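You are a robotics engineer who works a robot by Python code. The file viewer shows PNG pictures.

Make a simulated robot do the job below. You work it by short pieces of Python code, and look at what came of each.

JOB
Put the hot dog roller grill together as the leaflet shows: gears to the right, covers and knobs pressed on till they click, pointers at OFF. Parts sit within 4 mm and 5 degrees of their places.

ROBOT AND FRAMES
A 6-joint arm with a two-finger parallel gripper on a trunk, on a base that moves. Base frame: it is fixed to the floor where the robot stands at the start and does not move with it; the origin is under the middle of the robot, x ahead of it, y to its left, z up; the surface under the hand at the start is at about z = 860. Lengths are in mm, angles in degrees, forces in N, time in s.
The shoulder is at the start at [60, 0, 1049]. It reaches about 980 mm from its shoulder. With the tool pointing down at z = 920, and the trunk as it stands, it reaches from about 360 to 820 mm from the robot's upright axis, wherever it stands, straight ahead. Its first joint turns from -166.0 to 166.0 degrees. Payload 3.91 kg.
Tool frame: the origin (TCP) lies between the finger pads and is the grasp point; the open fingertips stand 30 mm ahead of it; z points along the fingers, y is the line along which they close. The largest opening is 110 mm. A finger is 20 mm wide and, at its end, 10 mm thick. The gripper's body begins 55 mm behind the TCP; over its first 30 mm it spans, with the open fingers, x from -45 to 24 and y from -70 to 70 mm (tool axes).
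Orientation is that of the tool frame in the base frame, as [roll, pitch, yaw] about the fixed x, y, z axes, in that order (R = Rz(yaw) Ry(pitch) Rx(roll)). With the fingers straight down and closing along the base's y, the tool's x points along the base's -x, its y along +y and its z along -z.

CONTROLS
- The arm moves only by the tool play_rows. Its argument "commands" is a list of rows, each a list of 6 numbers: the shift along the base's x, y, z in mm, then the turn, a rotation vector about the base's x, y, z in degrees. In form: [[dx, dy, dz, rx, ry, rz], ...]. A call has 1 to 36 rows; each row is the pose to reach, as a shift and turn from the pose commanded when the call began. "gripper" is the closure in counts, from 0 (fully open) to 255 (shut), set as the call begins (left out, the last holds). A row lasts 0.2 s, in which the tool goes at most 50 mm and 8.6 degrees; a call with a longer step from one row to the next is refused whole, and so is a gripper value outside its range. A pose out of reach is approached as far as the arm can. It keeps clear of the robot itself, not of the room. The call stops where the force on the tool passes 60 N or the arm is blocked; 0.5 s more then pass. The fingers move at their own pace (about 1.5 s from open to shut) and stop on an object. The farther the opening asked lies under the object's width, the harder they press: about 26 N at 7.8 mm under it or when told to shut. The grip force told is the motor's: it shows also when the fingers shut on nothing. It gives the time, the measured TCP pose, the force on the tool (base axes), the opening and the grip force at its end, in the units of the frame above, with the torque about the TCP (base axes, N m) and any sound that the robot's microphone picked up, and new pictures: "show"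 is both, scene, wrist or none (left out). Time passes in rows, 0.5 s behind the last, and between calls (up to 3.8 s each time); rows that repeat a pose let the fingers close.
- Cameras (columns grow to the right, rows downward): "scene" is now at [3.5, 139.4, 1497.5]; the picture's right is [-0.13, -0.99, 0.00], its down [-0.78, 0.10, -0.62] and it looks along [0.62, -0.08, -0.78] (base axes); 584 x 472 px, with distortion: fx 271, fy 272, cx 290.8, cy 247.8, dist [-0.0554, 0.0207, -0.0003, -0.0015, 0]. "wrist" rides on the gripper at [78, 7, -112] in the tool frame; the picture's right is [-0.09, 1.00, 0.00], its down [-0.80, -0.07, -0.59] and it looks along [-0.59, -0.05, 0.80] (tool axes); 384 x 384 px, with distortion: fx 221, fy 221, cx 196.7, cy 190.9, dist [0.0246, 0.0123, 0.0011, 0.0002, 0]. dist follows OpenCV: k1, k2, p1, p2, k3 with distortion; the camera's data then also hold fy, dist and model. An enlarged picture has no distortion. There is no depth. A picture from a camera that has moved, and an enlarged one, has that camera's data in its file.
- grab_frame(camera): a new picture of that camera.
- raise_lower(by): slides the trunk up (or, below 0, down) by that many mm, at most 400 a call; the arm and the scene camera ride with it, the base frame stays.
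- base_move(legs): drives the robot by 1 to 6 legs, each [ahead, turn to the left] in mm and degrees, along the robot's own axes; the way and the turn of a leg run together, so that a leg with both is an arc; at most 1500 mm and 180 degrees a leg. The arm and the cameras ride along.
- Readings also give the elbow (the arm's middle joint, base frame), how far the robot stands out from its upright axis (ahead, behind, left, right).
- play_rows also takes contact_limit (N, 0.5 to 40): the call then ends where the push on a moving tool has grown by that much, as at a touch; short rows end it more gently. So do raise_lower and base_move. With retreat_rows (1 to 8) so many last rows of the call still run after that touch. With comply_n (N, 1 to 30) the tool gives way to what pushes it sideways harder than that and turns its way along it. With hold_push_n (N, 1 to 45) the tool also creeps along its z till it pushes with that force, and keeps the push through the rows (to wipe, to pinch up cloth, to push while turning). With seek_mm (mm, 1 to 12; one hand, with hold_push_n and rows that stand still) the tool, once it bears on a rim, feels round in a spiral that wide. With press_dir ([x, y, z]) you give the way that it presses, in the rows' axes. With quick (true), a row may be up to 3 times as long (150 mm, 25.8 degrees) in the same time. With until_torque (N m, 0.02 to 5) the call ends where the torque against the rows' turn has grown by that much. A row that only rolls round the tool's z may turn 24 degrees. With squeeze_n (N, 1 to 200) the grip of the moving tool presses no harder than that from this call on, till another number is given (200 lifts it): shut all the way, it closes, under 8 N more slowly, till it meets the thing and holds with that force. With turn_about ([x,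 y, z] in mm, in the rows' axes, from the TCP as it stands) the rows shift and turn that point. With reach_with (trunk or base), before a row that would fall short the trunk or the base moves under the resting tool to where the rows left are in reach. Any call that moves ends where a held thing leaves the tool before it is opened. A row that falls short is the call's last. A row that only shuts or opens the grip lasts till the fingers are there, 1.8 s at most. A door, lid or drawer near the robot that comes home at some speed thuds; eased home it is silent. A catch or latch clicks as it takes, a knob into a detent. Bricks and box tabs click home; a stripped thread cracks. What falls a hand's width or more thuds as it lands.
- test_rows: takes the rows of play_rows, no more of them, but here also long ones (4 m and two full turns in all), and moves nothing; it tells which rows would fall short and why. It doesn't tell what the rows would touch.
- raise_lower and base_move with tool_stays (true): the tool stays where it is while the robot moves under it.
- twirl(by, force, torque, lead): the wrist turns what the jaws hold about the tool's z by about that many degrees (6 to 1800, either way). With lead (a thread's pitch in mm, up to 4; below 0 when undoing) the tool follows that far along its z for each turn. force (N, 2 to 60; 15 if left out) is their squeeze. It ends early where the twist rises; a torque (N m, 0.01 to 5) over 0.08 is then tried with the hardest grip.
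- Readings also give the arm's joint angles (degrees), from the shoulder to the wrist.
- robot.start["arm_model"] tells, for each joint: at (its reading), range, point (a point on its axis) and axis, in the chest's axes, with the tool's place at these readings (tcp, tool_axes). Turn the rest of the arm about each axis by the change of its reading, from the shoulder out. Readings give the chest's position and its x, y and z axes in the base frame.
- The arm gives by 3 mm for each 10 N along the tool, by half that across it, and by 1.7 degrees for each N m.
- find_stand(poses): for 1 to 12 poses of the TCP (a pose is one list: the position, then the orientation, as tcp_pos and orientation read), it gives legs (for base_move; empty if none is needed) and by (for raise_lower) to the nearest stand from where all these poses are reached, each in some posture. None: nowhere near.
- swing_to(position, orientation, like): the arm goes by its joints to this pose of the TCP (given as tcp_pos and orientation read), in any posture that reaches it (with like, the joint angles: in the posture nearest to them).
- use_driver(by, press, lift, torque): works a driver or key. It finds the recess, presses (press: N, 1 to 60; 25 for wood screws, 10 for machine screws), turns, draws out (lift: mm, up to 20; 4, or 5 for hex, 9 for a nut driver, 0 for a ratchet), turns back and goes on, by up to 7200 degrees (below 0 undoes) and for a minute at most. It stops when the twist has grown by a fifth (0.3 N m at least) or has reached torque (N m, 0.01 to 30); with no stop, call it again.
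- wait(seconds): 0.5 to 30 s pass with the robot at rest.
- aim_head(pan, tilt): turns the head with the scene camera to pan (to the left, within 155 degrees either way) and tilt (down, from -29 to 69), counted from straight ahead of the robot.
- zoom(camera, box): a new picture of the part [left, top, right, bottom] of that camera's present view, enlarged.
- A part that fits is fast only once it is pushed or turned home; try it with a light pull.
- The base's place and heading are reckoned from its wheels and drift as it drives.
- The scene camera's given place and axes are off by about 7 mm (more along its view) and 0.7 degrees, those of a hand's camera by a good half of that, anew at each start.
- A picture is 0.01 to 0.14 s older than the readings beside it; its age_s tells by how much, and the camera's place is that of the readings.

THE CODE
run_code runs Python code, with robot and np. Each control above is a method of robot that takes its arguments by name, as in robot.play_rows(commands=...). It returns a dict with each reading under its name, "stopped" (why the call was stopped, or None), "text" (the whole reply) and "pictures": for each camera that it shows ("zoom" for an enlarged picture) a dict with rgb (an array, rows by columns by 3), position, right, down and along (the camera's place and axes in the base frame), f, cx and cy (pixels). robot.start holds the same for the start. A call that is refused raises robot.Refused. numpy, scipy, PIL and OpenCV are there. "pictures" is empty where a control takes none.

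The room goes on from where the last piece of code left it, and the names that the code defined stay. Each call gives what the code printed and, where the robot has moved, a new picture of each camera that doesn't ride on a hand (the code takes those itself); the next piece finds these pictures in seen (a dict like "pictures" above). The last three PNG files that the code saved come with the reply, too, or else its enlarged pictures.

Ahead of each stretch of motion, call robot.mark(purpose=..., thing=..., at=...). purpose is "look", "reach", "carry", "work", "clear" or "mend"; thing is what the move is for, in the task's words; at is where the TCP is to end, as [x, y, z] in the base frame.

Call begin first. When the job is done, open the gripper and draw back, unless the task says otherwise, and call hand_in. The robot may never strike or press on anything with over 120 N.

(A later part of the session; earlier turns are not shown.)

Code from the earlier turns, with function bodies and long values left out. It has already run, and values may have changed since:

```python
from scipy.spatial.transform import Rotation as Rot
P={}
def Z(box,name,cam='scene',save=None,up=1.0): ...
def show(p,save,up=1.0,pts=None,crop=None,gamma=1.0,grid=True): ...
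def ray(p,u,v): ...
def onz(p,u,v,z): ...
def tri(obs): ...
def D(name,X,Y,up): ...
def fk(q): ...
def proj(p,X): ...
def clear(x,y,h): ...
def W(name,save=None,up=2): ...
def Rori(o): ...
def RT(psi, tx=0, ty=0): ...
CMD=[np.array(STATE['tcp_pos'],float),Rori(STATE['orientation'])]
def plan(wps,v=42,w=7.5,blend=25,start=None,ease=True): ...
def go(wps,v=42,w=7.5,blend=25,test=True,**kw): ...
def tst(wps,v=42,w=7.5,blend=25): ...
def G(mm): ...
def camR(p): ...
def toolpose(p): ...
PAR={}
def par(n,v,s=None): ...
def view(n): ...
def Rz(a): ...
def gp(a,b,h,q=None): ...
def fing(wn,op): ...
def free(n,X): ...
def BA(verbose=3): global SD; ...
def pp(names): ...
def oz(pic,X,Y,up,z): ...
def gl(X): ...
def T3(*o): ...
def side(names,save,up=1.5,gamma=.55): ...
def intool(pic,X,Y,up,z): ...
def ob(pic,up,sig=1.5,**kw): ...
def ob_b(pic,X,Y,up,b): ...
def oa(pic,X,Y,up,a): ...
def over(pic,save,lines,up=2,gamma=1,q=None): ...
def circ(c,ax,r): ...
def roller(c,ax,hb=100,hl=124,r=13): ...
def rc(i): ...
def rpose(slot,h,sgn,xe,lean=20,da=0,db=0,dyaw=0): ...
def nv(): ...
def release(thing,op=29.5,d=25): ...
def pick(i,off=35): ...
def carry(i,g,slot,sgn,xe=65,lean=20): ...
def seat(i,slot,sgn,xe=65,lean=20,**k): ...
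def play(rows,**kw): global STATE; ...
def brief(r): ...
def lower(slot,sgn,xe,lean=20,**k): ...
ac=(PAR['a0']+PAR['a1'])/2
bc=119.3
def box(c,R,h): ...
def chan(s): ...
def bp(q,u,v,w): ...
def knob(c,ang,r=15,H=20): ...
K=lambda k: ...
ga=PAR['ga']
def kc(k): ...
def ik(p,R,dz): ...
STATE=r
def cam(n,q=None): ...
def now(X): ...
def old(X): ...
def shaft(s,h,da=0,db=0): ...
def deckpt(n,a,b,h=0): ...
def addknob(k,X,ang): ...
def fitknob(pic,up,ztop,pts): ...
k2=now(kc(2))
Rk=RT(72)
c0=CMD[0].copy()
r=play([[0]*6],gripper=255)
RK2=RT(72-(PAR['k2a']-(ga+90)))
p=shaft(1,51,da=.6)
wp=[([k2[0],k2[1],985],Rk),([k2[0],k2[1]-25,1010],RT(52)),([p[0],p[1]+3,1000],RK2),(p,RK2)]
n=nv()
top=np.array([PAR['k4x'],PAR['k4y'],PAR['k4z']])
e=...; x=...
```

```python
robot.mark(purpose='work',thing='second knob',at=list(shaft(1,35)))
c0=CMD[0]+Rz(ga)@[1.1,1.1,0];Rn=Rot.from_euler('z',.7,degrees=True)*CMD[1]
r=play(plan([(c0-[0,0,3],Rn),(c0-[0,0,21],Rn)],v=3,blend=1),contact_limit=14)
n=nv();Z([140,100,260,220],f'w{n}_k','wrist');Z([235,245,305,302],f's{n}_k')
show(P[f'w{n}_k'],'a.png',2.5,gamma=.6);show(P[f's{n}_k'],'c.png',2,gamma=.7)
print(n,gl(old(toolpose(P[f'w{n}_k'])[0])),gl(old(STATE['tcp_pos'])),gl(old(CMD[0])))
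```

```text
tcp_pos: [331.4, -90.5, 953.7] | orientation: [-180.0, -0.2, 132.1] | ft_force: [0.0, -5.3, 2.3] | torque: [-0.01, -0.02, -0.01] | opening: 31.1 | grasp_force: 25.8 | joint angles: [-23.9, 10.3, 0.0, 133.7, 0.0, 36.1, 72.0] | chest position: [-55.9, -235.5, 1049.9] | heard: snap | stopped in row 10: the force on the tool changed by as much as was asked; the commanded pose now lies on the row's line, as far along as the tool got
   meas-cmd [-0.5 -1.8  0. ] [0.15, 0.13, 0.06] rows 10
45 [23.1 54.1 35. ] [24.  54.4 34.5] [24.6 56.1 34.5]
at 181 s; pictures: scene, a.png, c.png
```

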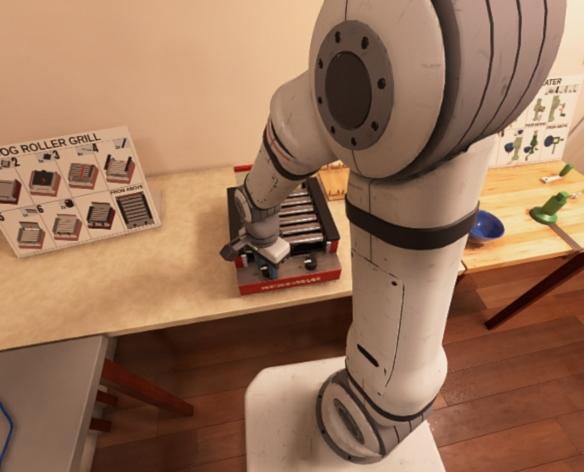

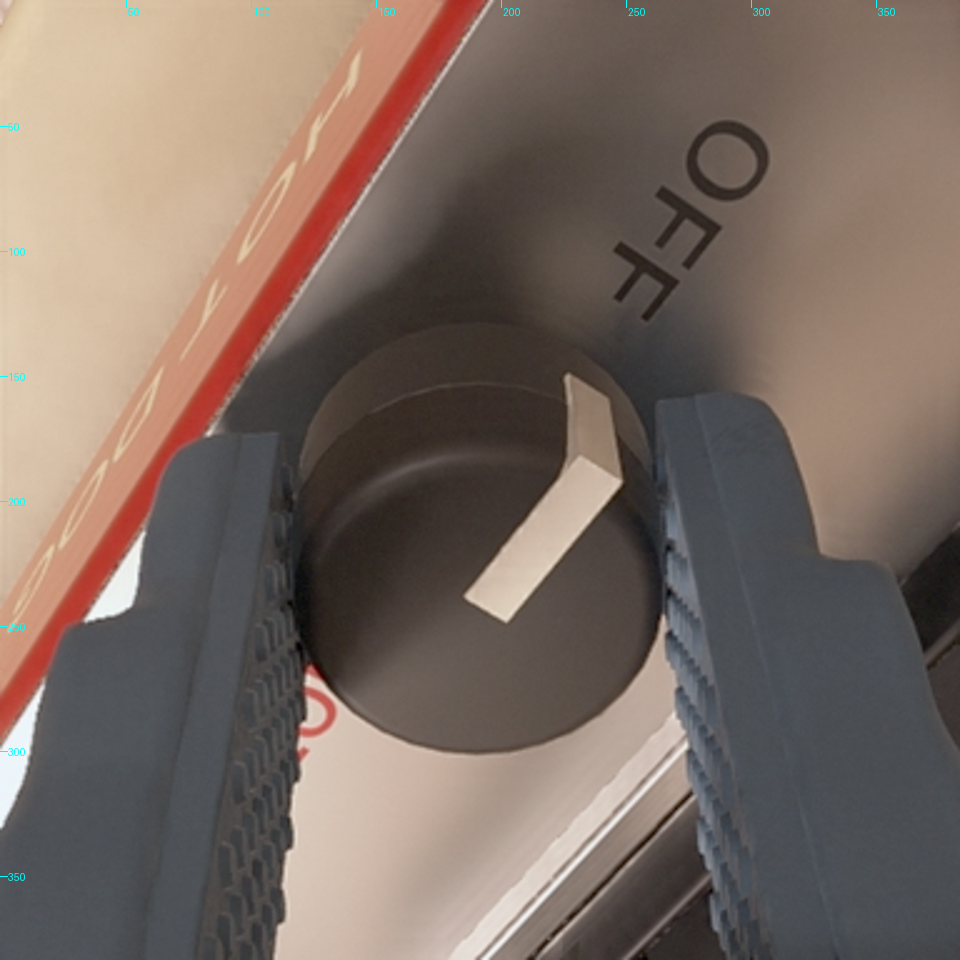

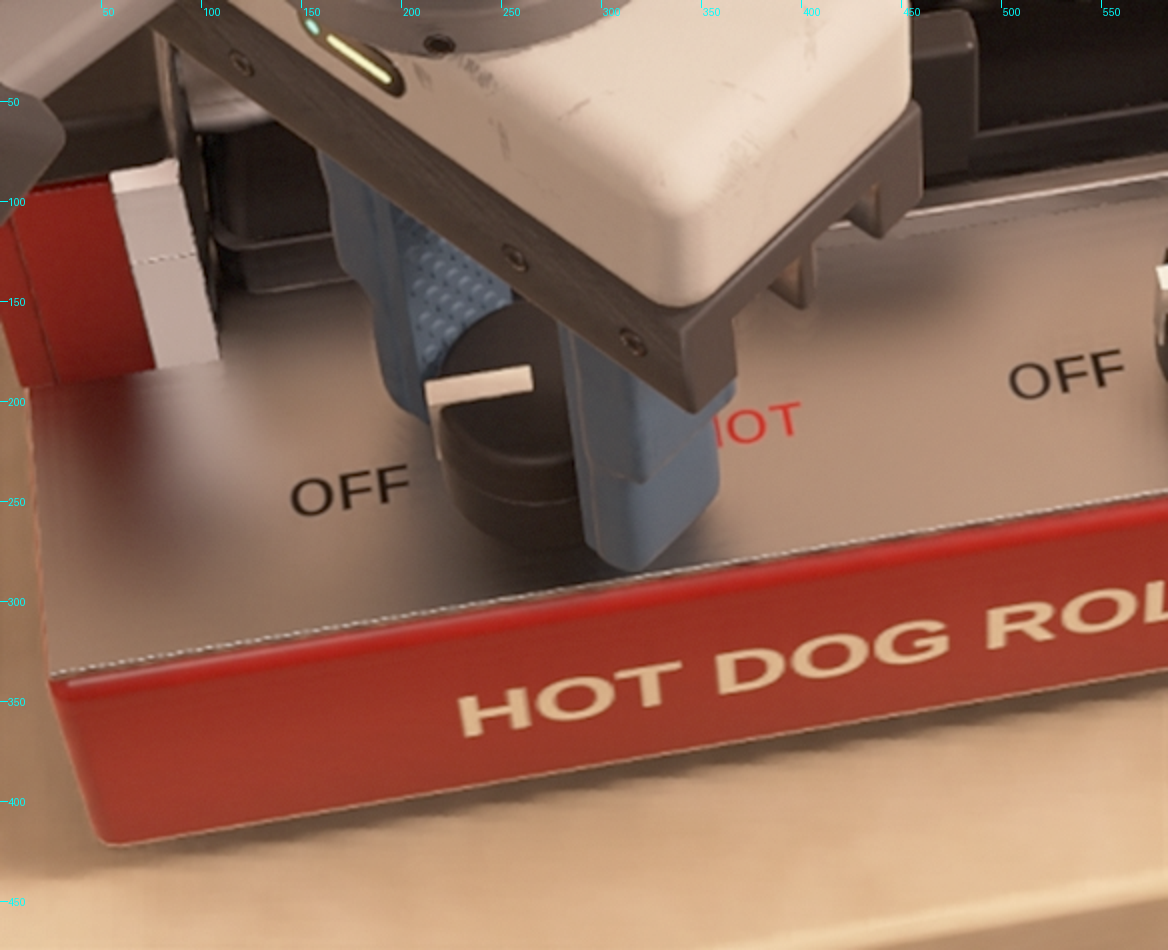

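```python
z0=STATE['tcp_pos'][2]
r=play([[0,-.5,1.8,0,0,0],[0,-.7,3.2,0,0,0]])
assert r['ft_force'][2]<-2 and r['tcp_pos'][2]-z0<1.5
end=np.array([350,-330,1130.])
robot.mark(purpose='clear',thing='second knob',at=list(end))
play([[0,0,-1.5,0,0,0],[0,0,-1.5,0,0,0],[0,0,8,0,0,0],[0,0,28,0,0,0]],gripper=G(40))
n=nv();Z([140,80,260,200],f'w{n}_k','wrist');print(n)
c0=CMD[0].copy()
go([(c0+[0,-15,70],None),(end,RT(-30))],blend=50,gripper=G(70))
n=nv();Z([212,150,362,305],f's{n}_g',save='a.png',up=2);Z([245,245,335,300],f's{n}_k');show(P[f's{n}_k'],'b.png',2,gamma=.7);W(f'w{n}','c.png',2.5)
```

```text
tcp_pos: [329.9, -91.2, 956.4] | orientation: [179.9, -0.2, 132.1] | ft_force: [0.3, 0.5, -0.2] | torque: [0.03, 0.0, 0.01] | opening: 31.1 | grasp_force: 25.6 | joint angles: [-23.8, 9.9, 0.0, 133.6, 0.1, 36.5, 71.8] | chest position: [-56.1, -235.3, 1050.1] | heard: pop
   meas-cmd [-2.  -1.8 -0.5] [0.22, 0.06, 0.06] rows 2
Traceback (most recent call last):
  File "code72", line 4, in <module>
    assert r['ft_force'][2]<-2 and r['tcp_pos'][2]-z0<1.5
           ^^^^^^^^^^^^^^^^^^^^^^^^^^^^^^^^^^^^^^^^^^^^^^
AssertionError
at 181 s; pictures: scene
```

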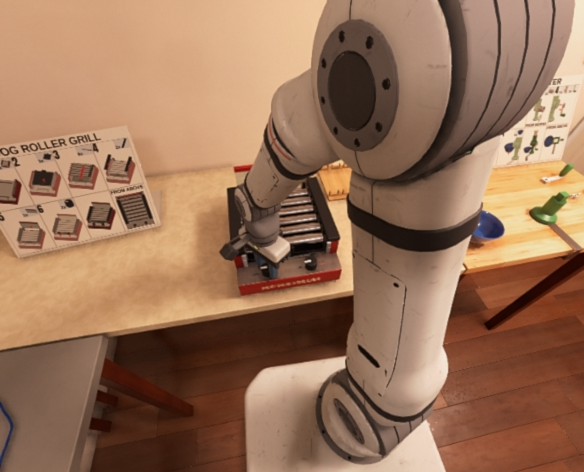

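```python
robot.mark(purpose='mend',thing='second knob',at=list(shaft(1,35)))
play([[0,0,4,0,0,0],[0,0,9,0,0,0],[0,0,12,0,0,0]])
c0=CMD[0].copy();print(gl(old(c0)))
r=play(plan([(c0-[0,0,22.5],None)],v=3)[:].tolist()+[[0,0,-22.5,0,0,0]]*2,contact_limit=25)
n=nv();Z([140,100,260,220],f'w{n}_k','wrist');Z([235,245,305,302],f's{n}_k')
side(['w45_k',f'w{n}_k'],'a.png',1.5,.6);side(['s45_k',f's{n}_k'],'b.png',1.2,.7)
print(n,gl(old(toolpose(P[f'w{n}_k'])[0])),gl(old(STATE['tcp_pos'])),gl(old(CMD[0])))
```

```text
tcp_pos: [331.7, -91.5, 968.9] | orientation: [179.9, -0.2, 132.1] | ft_force: [-0.7, -0.3, -0.2] | torque: [0.03, 0.02, 0.0] | opening: 31.1 | grasp_force: 25.9 | joint angles: [-23.8, 8.5, 0.0, 132.9, 0.1, 38.7, 71.8] | chest position: [-56.0, -235.2, 1050.0]
   meas-cmd [-0.2 -2.1  0. ] [0.22, 0.06, 0.06] rows 3
[24.6 55.4 49.7]
tcp_pos: [330.6, -91.1, 952.8] | orientation: [179.9, 0.1, 131.9] | ft_force: [-1.6, -1.0, 21.2] | mean force: [-1.36, -0.99, 20.46] | torque: [-0.04, 0.09, -0.01] | opening: 31.1 | grasp_force: 26.2 | joint angles: [-23.8, 10.4, 0.0, 133.7, 0.2, 35.9, 71.8] | chest position: [-57.8, -235.1, 1049.2] | heard: snap
   meas-cmd [-1.3 -1.7  6.4] [-0.01, -0.14, -0.14] rows 12
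46 [23.1 54.  33.7] [23.2 53.8 33.6] [24.6 55.4 27.2]
at 185 s; pictures: scene, a.png, b.png
```

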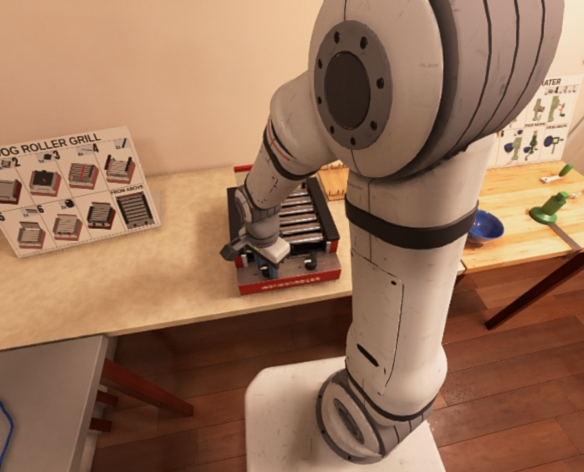

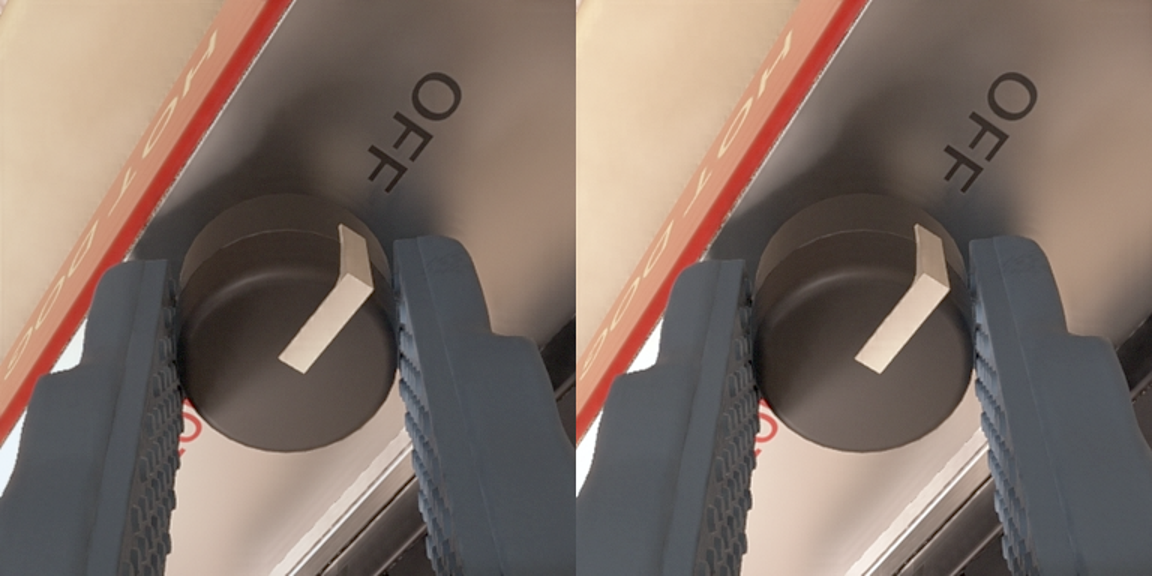

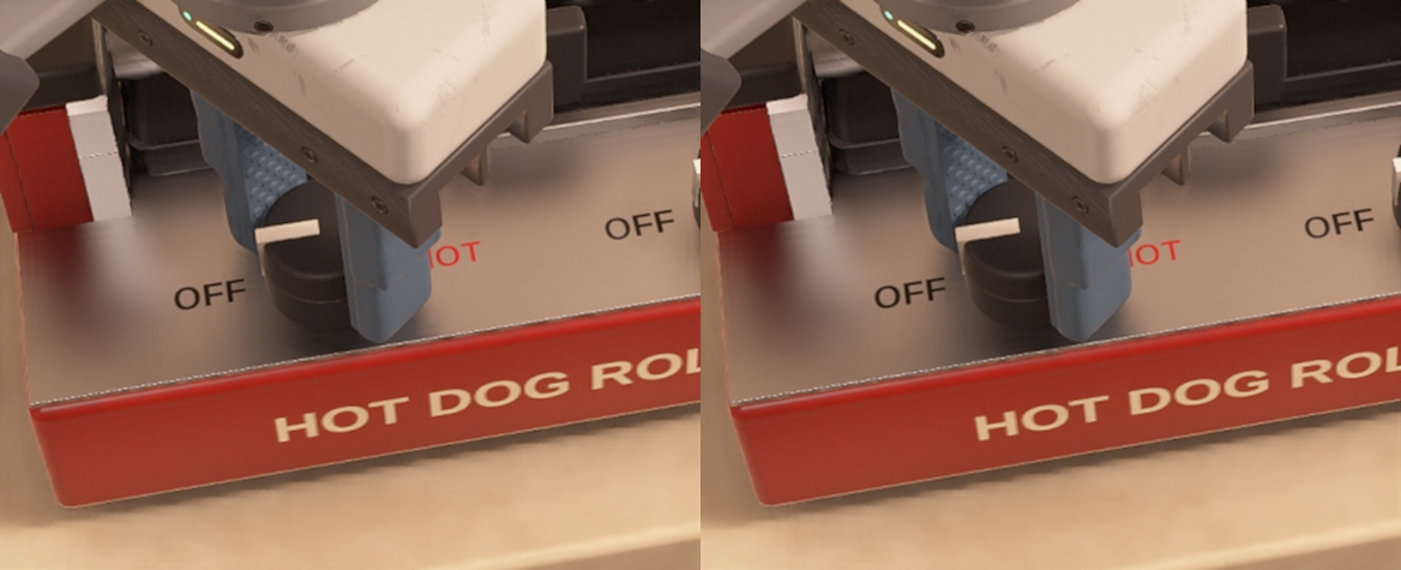

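```python
robot.mark(purpose='work',thing='second knob',at=list(shaft(1,35)))
r=play([[0,0,4,0,0,0],[0,0,6.8,0,0,0],[0,0,7.9,0,0,0],[0,0,8.5,0,0,0],[0,0,8.5,0,0,0],[0,0,8.5,0,0,0]])
```

```text
tcp_pos: [330.7, -91.1, 952.8] | orientation: [180.0, 0.1, 131.9] | ft_force: [-0.2, -2.9, -1.3] | mean force: [0.11, -3.6, -2.19] | torque: [-0.01, -0.06, -0.03] | opening: 31.1 | grasp_force: 25.8 | joint angles: [-23.9, 10.2, 0.0, 133.8, 0.0, 36.0, 72.0] | chest position: [-54.0, -236.8, 1049.2]
   meas-cmd [-1.2 -1.7 -2.1] [-0.07, -0.07, -0.14] rows 6
at 186 s; pictures: scene
```

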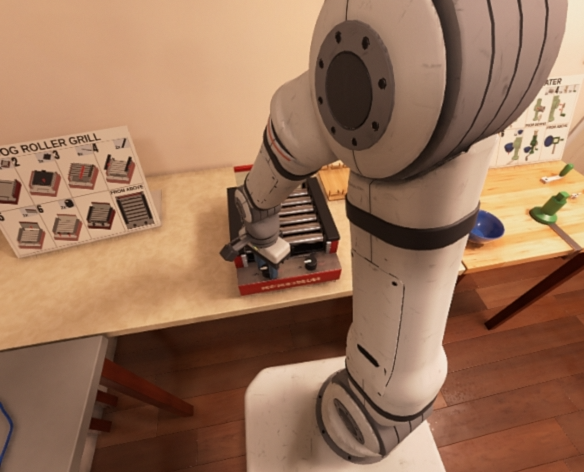

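```python
end=np.array([350,-380,1130.])
robot.mark(purpose='clear',thing='second knob',at=list(end))
play([[0,-.4,-.7,0,0,0],[0,-.4,-.7,0,0,0],[0,-.4,-.7,0,0,0]],gripper=G(40))
c0=CMD[0].copy()
go([(c0+[0,0,30],None),(c0+[0,-10,90],None),(end,RT(-30))],blend=30,gripper=G(40))
n=nv();Z([212,150,362,305],f's{n}_g',save='a.png',up=2);Z([245,245,335,300],f's{n}_k');show(P[f's{n}_k'],'b.png',2,gamma=.7);W(f'w{n}','c.png',2.5);print(n)
```

```text
tcp_pos: [329.9, -89.5, 953.3] | orientation: [180.0, 0.1, 131.9] | ft_force: [-0.3, 0.1, -0.1] | mean force: [-0.15, 0.04, -0.16] | torque: [-0.02, -0.05, 0.03] | opening: 39.9 | grasp_force: 0.0 | joint angles: [-24.0, 10.3, 0.0, 133.7, 0.1, 36.0, 72.0] | chest position: [-54.1, -236.5, 1049.2]
   meas-cmd [-2.   0.3 -0.9] [-0.07, -0.07, -0.14] rows 3
tcp_pos: [349.1, -381.2, 1127.9] | orientation: [179.7, 0.0, 149.8] | ft_force: [-0.5, -0.1, 0.8] | torque: [0.0, 0.0, -0.02] | opening: 39.9 | grasp_force: 0.1 | joint angles: [23.2, -2.7, 0.0, 116.6, 0.3, 66.0, 6.9] | chest position: [-53.9, -236.6, 1049.2]
   meas-cmd [-0.9 -1.2 -2.1] [0.26, -0.15, -0.2] rows 12
47
at 190 s; pictures: scene, a.png, b.png, c.png
```

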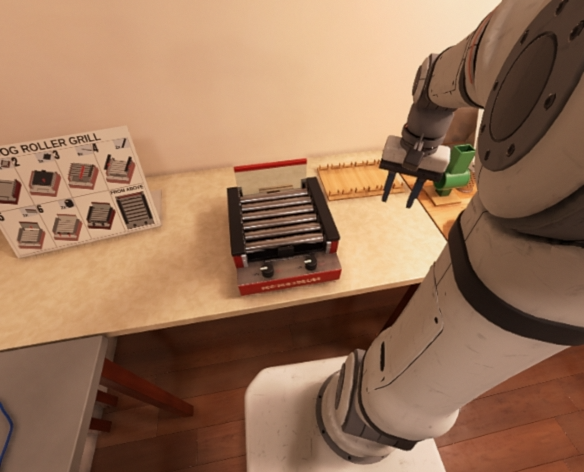

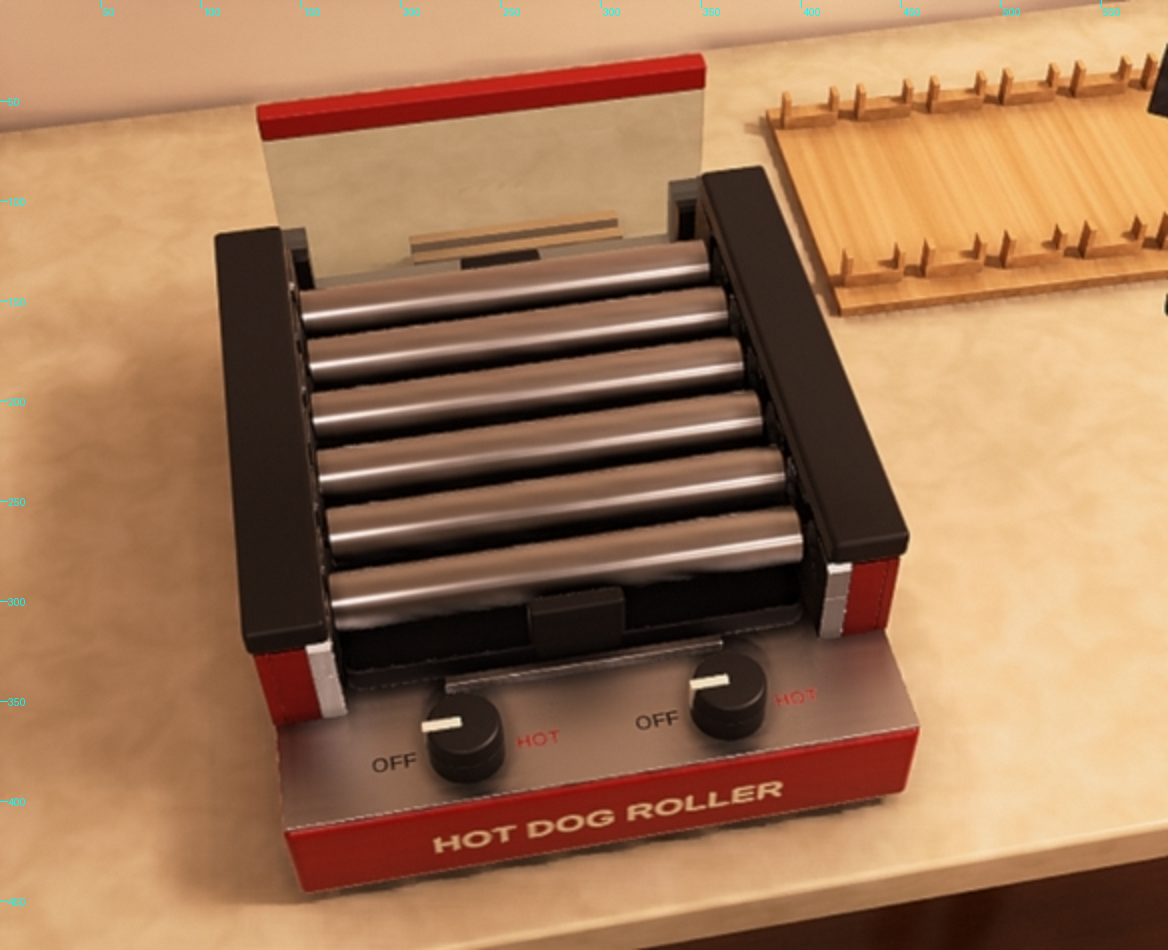

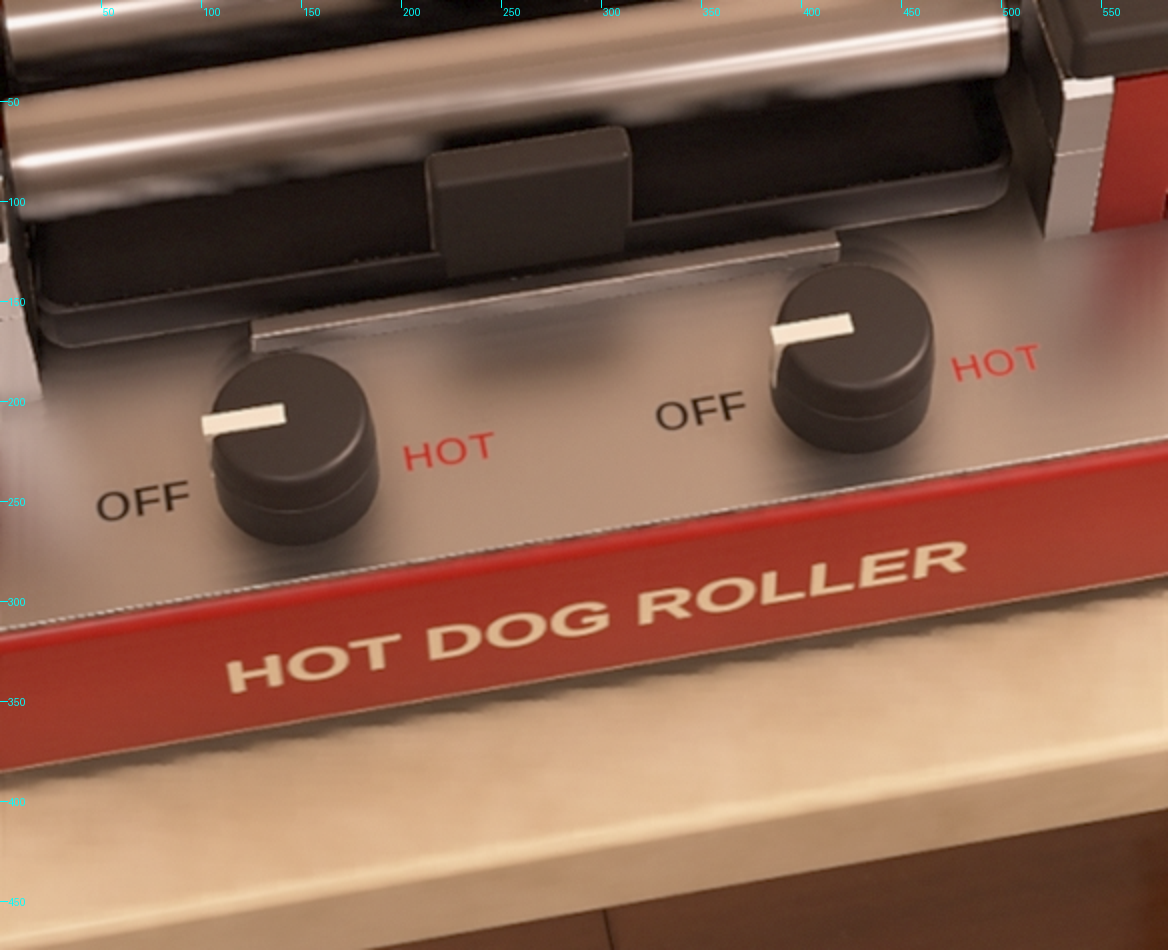

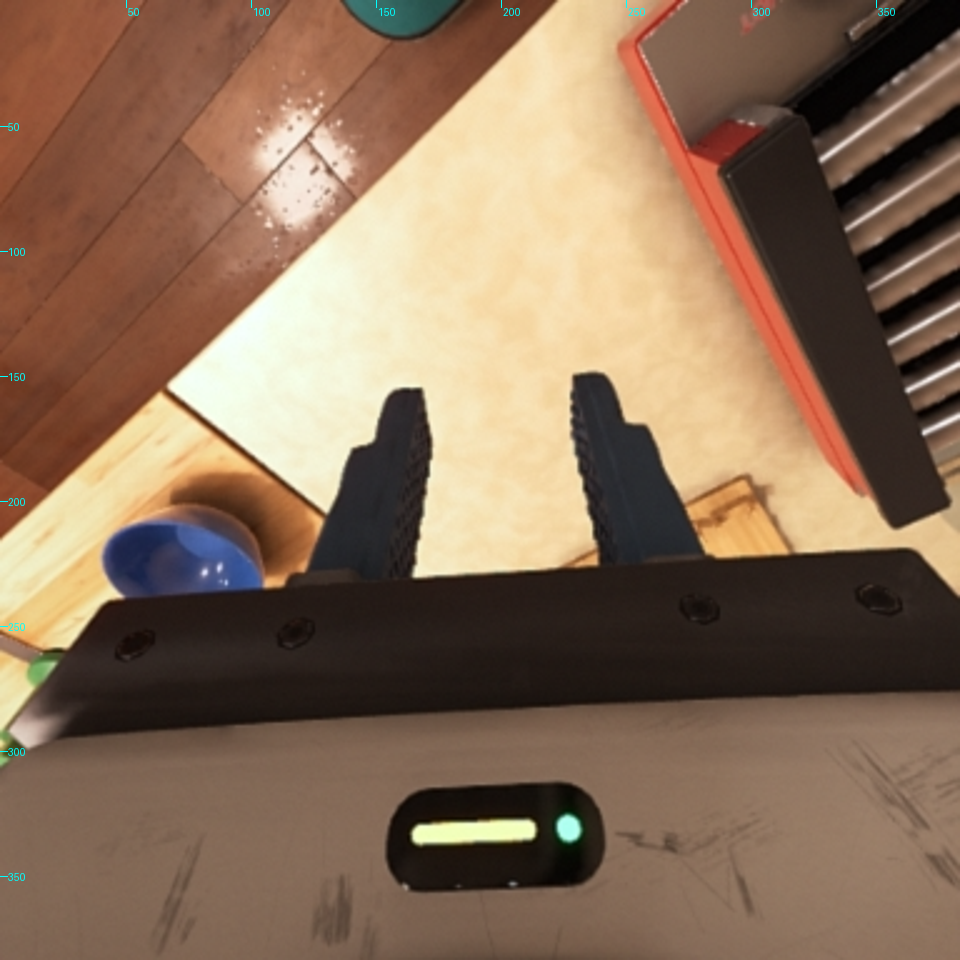

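```python
gz=PAR['gz'];ga=PAR['ga']
for i,o in(((285,413),(202,426)),((852,323),(772,336))):
    I,O=gl(oz('s47_k',*i,2,gz+23.3)),gl(oz('s47_k',*o,2,gz+23.3));print(I,np.degrees(np.arctan2(*(O-I)[1::-1]))-90)
print('tray front',gl(oz('s47_k',80,347,2,gz)),gl(oz('s47_k',975,208,2,gz)),gl(oz('s47_k',428,182,2,gz+35)),gl(oz('s47_k',630,153,2,gz+35)))
L=[]
for k in range(6):L+=roller(gp(PAR['sl']+k*PAR['pit'],0,32),Rz(ga)[:,1],100,125,12.5)[:2]
for s in(1,-1):L+=box(gp(ac,s*bc,54),Rz(ga),[124.3,16.5,6])[:1]
L+=box(gp(318,0,113.2-6.3),Rz(ga),[5.5,106.6,6.3])
over('s47_g','a.png',L,2,.8)
```

```text
[22.2 55.9 23.3] -0.19839108532595162
[ 22.1 -53.9  23.3] 0.19740424044357496
tray front [62.  93.8  0. ] [ 61.7 -90.3   0. ] [62.6 21.7 35. ] [ 62.1 -18.3  35. ]
at 190 s; pictures: a.png
```

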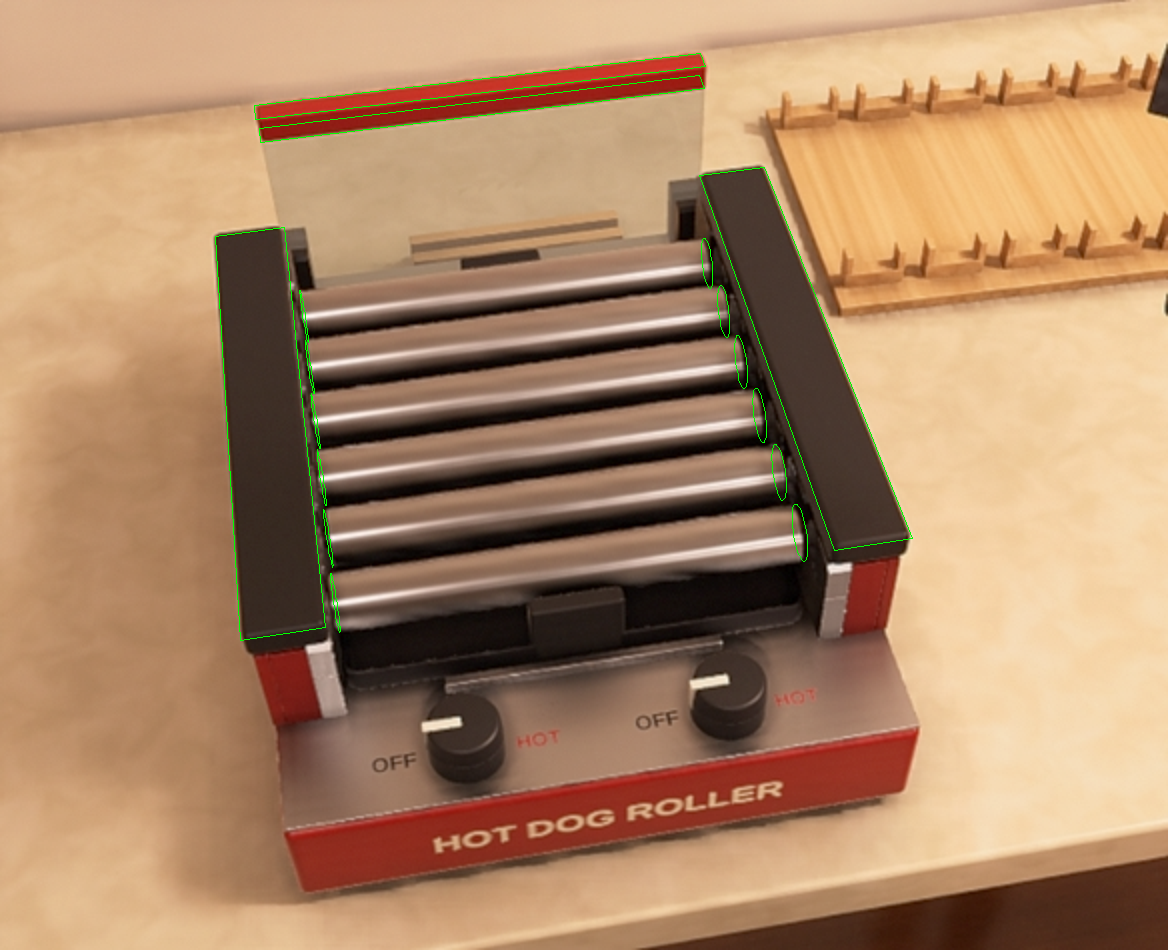

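Request:
hand_in()

```text
Handed in.
```

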